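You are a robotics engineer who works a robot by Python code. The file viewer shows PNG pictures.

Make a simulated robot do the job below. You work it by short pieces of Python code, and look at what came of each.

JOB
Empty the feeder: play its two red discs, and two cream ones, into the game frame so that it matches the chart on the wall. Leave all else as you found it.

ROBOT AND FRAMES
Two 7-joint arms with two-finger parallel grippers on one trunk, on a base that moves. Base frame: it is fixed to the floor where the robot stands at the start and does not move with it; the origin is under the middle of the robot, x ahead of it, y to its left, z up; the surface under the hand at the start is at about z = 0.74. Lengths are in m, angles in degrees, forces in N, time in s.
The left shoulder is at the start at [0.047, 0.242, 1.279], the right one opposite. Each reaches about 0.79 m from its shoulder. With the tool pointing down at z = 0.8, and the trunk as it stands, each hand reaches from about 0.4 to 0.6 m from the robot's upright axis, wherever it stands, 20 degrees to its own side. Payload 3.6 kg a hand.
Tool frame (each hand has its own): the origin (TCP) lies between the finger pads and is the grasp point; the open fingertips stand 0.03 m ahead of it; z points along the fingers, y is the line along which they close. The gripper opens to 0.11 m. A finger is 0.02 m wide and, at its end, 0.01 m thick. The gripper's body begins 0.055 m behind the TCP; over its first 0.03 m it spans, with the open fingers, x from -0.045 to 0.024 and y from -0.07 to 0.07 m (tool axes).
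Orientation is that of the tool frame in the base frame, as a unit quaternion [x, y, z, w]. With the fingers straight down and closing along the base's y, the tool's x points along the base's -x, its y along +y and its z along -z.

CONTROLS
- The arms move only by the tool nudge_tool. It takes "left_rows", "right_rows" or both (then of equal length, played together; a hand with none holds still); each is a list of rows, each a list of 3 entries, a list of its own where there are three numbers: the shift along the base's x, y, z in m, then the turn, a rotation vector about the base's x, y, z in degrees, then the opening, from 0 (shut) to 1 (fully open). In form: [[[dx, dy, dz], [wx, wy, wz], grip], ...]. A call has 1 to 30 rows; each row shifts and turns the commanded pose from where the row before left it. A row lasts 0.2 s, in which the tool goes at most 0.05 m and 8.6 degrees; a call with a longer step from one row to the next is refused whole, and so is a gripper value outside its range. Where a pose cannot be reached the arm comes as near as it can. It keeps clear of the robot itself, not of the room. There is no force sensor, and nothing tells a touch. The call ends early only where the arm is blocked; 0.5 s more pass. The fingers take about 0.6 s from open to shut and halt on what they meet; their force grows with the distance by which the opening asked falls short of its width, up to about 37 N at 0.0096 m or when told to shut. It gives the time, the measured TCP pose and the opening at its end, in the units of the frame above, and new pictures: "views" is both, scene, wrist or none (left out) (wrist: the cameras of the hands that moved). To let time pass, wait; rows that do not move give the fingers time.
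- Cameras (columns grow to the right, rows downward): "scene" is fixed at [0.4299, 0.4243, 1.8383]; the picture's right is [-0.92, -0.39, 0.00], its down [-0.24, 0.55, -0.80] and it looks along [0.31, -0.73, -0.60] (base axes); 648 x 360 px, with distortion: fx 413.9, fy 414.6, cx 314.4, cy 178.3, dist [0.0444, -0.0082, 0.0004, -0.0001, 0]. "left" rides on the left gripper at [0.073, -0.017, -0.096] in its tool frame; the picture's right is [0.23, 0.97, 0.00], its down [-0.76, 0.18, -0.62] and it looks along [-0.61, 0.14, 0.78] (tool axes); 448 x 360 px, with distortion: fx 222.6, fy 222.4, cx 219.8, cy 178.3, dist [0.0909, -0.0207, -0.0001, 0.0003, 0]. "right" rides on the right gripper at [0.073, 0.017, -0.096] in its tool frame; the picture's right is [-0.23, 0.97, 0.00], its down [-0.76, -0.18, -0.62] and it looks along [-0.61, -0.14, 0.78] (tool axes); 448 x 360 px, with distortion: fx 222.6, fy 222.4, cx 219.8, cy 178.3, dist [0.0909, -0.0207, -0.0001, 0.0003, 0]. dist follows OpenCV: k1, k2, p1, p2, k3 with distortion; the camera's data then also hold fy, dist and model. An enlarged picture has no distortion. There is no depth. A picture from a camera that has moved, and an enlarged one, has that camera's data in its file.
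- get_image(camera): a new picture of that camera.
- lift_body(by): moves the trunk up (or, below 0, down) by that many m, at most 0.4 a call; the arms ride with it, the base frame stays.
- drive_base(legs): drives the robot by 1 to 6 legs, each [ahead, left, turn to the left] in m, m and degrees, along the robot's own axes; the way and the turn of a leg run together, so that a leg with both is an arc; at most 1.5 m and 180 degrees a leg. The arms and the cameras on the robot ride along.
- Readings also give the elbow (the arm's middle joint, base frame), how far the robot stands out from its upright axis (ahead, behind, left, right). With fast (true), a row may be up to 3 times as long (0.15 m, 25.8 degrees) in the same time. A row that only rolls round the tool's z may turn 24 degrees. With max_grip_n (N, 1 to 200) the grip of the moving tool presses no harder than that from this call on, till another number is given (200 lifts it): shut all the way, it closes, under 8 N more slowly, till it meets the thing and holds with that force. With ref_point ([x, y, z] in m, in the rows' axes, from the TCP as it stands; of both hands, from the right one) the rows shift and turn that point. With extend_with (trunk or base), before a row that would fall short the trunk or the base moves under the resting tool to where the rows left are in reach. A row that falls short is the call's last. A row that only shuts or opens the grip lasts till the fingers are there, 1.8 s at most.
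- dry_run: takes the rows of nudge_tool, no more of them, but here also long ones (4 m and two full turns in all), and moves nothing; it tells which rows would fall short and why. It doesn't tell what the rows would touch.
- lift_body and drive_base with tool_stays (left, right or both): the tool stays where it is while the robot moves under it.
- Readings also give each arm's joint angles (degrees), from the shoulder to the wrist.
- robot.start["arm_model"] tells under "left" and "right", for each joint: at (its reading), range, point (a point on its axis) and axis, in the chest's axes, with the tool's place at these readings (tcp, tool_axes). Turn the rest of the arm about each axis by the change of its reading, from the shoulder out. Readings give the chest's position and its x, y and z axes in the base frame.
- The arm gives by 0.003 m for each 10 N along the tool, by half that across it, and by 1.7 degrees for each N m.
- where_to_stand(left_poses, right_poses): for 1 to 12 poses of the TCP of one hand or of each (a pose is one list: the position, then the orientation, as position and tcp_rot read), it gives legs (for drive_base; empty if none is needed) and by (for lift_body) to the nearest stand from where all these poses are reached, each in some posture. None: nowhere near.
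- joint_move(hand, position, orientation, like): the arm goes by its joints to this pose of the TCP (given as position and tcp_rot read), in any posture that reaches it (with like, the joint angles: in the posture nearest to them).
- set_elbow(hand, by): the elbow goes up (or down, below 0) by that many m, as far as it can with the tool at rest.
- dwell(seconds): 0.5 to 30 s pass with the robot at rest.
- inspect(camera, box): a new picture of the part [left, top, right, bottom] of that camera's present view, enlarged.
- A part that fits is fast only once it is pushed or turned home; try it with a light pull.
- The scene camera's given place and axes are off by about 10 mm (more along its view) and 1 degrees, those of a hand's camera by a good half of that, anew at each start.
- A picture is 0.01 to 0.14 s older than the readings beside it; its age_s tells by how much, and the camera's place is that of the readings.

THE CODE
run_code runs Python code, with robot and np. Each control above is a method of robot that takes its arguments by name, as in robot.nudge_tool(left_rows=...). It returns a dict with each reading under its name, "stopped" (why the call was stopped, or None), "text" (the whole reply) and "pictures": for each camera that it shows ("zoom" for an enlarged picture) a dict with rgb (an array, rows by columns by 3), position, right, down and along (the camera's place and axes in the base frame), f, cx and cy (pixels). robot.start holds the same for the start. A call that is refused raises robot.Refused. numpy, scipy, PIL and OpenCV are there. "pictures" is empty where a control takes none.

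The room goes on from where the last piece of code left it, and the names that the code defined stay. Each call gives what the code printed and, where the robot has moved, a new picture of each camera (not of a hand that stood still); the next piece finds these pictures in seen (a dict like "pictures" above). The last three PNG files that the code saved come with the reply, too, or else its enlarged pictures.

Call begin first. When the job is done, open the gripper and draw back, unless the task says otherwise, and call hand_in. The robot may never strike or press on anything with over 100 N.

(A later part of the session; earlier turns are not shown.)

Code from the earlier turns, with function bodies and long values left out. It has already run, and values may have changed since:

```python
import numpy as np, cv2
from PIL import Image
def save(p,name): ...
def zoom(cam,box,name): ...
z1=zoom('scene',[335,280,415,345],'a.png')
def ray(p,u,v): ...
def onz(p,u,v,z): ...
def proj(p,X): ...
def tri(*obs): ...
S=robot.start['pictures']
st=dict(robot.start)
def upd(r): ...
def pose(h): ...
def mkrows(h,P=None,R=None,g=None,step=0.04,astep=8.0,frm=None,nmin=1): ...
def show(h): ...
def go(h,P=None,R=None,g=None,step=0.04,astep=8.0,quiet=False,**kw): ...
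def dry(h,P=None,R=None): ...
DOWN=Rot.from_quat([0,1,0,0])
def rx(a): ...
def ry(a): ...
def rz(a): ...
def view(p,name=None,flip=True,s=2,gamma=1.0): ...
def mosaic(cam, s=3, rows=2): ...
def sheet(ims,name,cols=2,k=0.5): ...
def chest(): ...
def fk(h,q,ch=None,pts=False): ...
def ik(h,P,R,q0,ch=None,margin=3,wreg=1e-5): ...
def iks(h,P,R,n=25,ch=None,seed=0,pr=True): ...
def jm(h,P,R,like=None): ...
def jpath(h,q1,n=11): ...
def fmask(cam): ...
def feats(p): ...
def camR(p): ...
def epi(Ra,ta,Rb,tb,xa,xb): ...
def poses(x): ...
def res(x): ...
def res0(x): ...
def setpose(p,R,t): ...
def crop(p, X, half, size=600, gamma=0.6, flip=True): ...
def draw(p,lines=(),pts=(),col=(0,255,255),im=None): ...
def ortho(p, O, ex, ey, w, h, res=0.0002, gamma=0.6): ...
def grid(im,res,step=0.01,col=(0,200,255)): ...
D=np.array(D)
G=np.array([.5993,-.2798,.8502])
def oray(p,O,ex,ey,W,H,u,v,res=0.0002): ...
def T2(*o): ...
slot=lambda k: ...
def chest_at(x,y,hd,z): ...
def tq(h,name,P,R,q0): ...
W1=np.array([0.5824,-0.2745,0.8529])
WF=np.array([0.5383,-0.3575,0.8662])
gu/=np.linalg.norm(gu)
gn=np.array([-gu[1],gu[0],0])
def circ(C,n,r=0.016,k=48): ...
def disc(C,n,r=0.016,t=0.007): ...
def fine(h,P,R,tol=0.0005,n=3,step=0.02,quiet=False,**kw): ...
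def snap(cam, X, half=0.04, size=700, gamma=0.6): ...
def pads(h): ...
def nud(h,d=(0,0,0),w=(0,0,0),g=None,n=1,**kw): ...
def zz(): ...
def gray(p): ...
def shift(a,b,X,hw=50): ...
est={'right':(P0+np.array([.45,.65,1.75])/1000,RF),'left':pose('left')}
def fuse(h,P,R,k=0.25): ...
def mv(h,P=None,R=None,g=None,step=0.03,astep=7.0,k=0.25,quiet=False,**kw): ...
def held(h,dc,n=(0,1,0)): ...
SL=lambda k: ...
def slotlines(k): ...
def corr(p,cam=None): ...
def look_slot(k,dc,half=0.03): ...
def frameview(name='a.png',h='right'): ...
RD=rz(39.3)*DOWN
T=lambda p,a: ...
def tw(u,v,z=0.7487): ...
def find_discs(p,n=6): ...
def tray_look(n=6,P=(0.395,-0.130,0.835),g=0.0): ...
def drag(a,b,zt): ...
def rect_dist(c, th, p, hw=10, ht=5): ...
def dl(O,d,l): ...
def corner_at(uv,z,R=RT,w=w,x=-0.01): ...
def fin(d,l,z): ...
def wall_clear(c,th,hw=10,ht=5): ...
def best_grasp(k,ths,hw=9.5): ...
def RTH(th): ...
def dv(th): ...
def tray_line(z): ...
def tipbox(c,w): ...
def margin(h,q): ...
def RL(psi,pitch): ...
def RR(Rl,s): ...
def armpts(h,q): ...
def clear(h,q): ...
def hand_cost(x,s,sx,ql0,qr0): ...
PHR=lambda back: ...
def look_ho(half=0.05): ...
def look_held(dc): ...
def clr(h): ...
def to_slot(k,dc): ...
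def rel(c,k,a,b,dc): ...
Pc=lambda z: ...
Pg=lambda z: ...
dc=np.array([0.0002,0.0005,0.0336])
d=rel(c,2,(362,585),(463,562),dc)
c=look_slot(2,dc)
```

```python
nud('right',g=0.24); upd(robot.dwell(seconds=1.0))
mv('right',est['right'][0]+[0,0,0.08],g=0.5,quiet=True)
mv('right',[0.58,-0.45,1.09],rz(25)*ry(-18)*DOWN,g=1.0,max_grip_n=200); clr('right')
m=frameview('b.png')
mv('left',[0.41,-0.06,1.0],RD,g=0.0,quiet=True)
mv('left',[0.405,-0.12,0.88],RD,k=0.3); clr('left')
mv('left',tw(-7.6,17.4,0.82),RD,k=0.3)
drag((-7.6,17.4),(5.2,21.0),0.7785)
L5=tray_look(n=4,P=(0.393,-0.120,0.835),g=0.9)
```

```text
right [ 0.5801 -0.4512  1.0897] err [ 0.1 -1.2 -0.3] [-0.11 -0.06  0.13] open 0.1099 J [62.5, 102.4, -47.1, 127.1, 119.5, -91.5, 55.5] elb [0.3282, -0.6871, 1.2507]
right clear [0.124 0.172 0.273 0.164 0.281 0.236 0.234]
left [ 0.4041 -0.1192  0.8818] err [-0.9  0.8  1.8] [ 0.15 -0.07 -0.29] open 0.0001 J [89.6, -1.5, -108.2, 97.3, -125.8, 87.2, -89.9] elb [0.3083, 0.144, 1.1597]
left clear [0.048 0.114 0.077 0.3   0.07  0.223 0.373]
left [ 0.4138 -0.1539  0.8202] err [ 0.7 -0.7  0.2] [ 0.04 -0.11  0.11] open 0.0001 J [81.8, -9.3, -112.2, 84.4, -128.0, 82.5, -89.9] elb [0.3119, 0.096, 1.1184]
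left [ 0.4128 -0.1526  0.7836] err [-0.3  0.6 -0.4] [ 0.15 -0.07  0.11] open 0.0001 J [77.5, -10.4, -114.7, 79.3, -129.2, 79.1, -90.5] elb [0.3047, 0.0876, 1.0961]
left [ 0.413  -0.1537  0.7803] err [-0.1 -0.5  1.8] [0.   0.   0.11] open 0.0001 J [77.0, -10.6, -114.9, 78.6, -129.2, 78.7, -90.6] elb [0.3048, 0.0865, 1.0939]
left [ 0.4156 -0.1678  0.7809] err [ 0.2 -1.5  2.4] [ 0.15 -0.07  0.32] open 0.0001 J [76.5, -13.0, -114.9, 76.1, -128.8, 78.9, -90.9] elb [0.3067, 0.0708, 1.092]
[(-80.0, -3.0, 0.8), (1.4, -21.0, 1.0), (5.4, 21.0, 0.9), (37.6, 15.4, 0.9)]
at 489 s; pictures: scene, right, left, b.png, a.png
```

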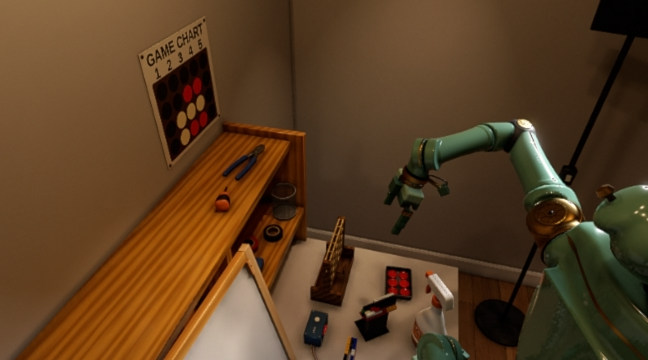

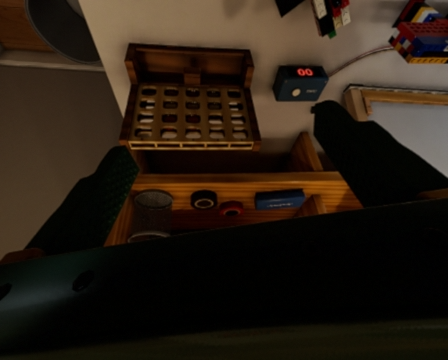

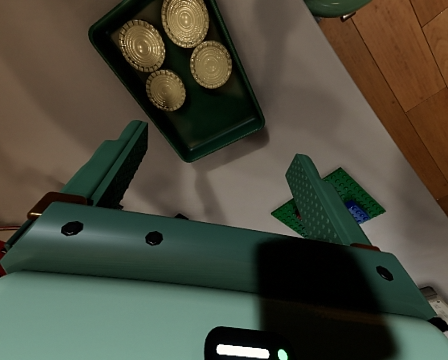

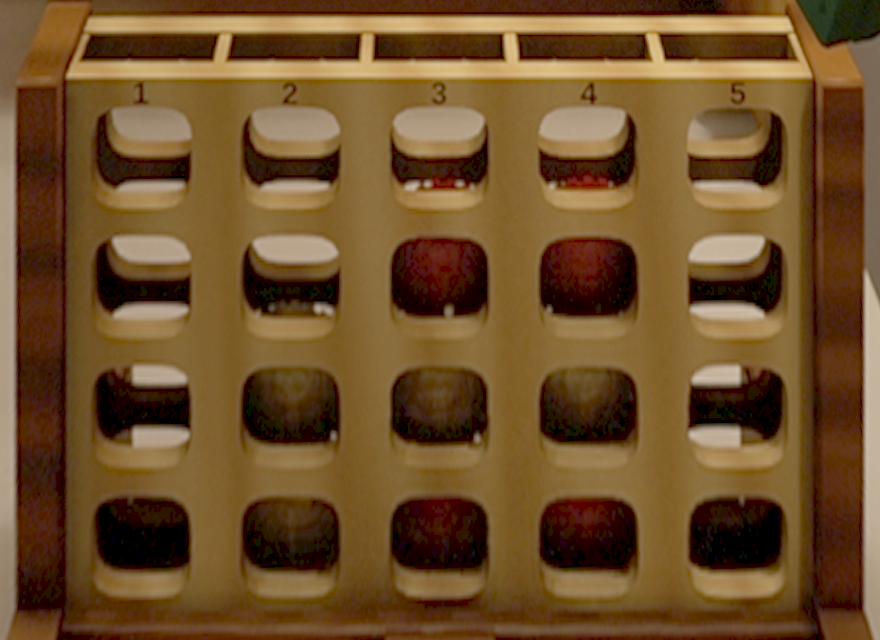

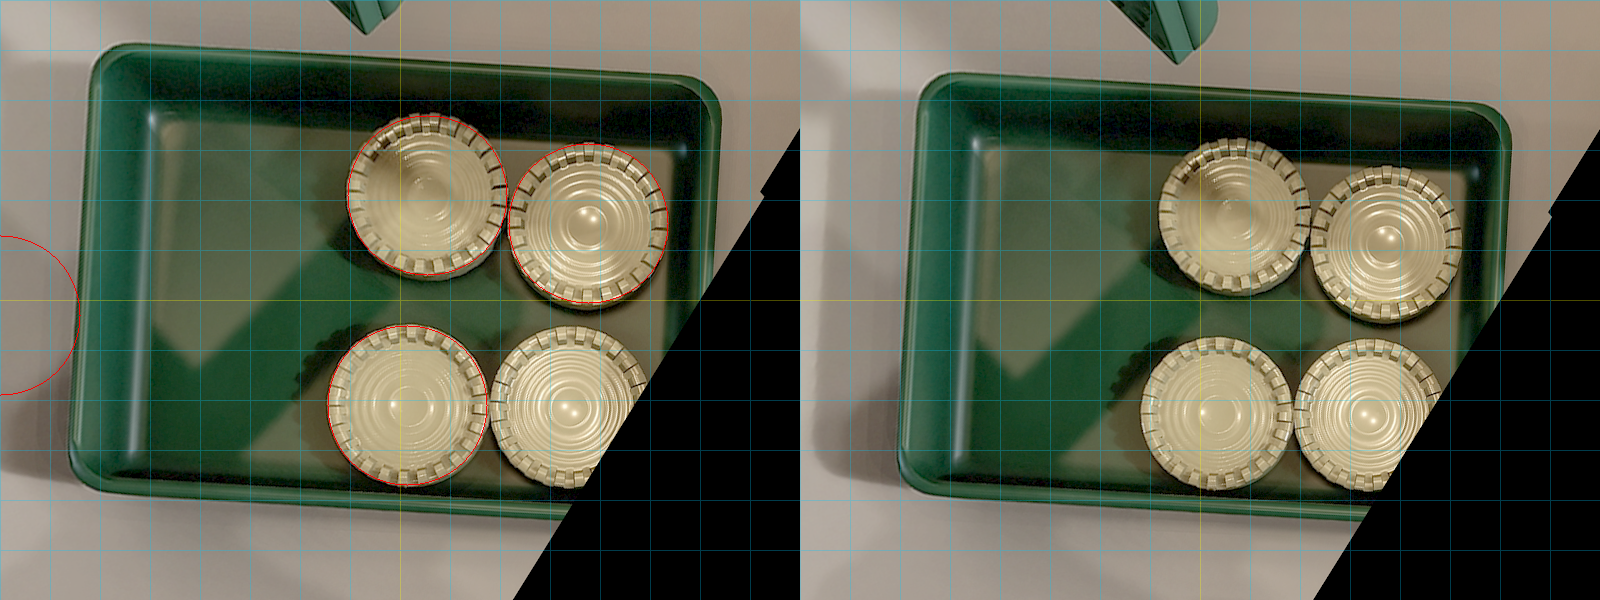

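```python
mv('left',[0.39,-0.08,0.98],RD,g=1.0,quiet=True,max_grip_n=200)
mv('left',[0.34,0.10,1.10],RD)
mv('right',[0.52,-0.46,1.16],rz(35)*ry(-10)*DOWN); clr('right')
m=corr(mosaic('right')); vm=view(m,s=1,gamma=0.6); Image.fromarray(draw(vm,pts=[*D,G,W1,WF])).save('a.png')
za=zoom('scene',[135,10,225,170],'t.png'); zb=zoom('scene',[335,280,415,345],'t.png')
sheet([np.asarray(za['rgb']).astype('uint8'),np.asarray(z1['rgb']).astype('uint8'),np.asarray(za['rgb']).astype('uint8')*0,np.asarray(zb['rgb']).astype('uint8')],'b.png',2,1)
now=robot.get_image(camera='scene')['pictures']['scene']['rgb']
sheet([np.asarray(S['scene']['rgb']).astype('uint8'),np.asarray(now).astype('uint8')],'c.png',2,1)
print(st['left_opening'],st['right_opening'])
```

```text
left [0.3382 0.1003 1.1024] err [-1.8  0.3  2.4] [0.03 0.25 0.11] open 0.1098 J [118.4, 43.0, -98.6, 123.4, -106.7, 105.1, -120.0] elb [0.1454, 0.3138, 1.2984]
right [ 0.5214 -0.4596  1.161 ] err [1.4 0.4 1. ] [-0.11 -0.14  0.04] open 0.1099 J [59.5, 107.3, -30.4, 128.5, 146.1, -111.9, 55.3] elb [0.3069, -0.689, 1.2811]
right clear [0.138 0.242 0.32  0.258 0.351 0.278 0.299]
0.1098 0.1099
at 496 s; pictures: scene, right, left, t.png, b.png, c.png
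```

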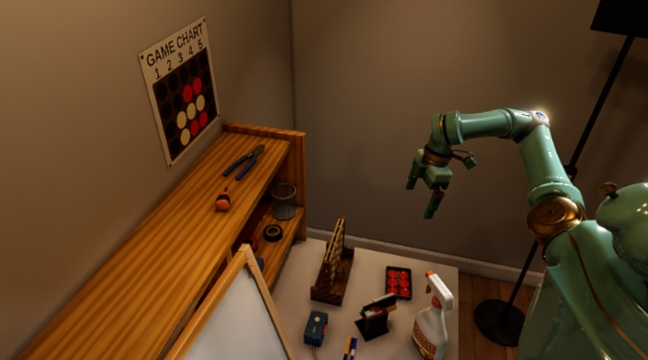

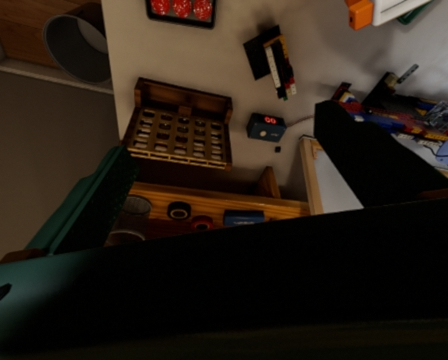

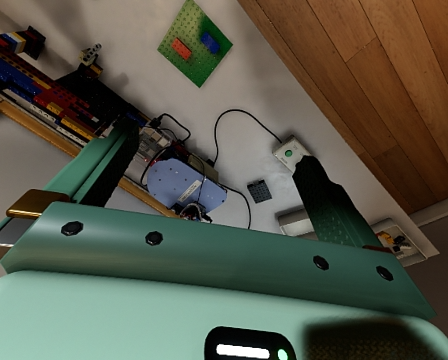

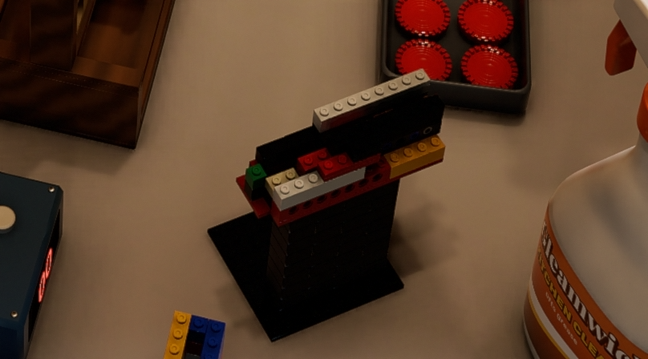

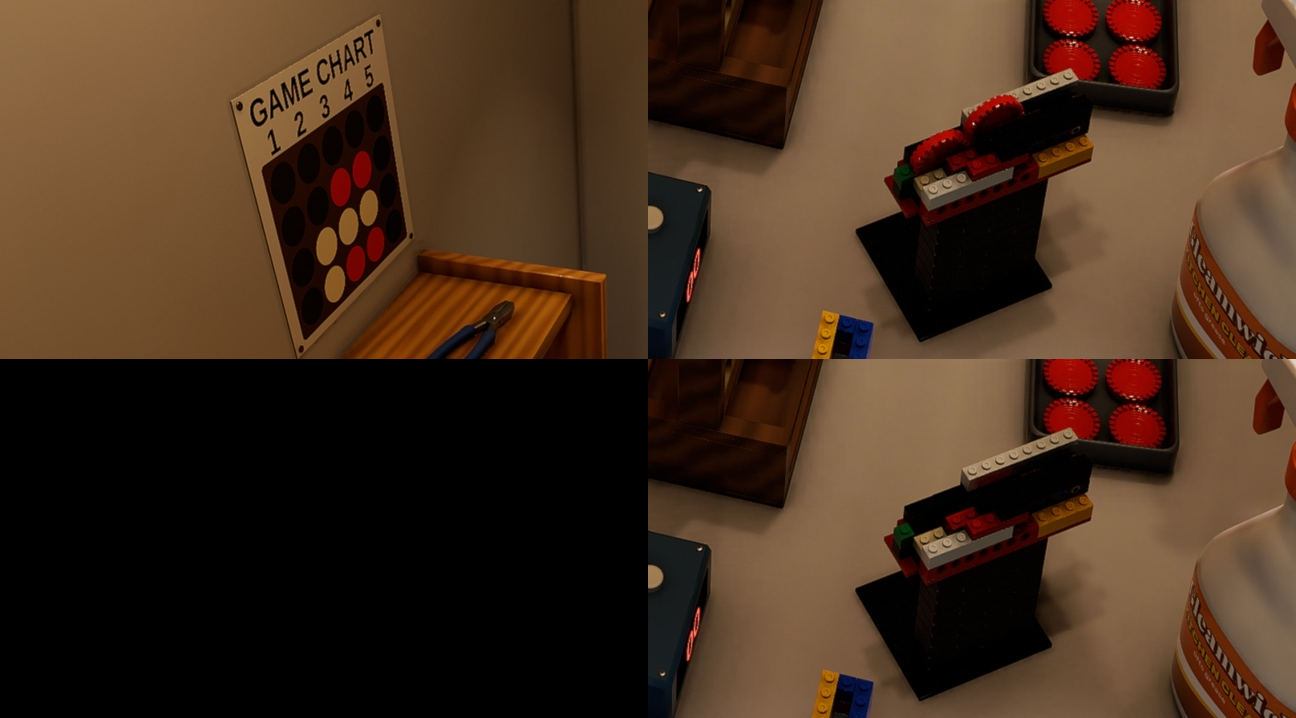

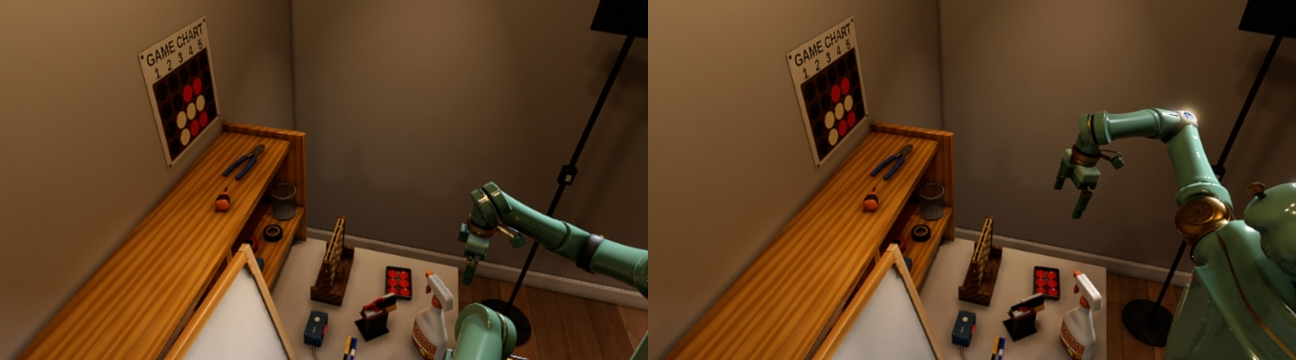

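Request:
hand_in()

```text
Handed in.
```

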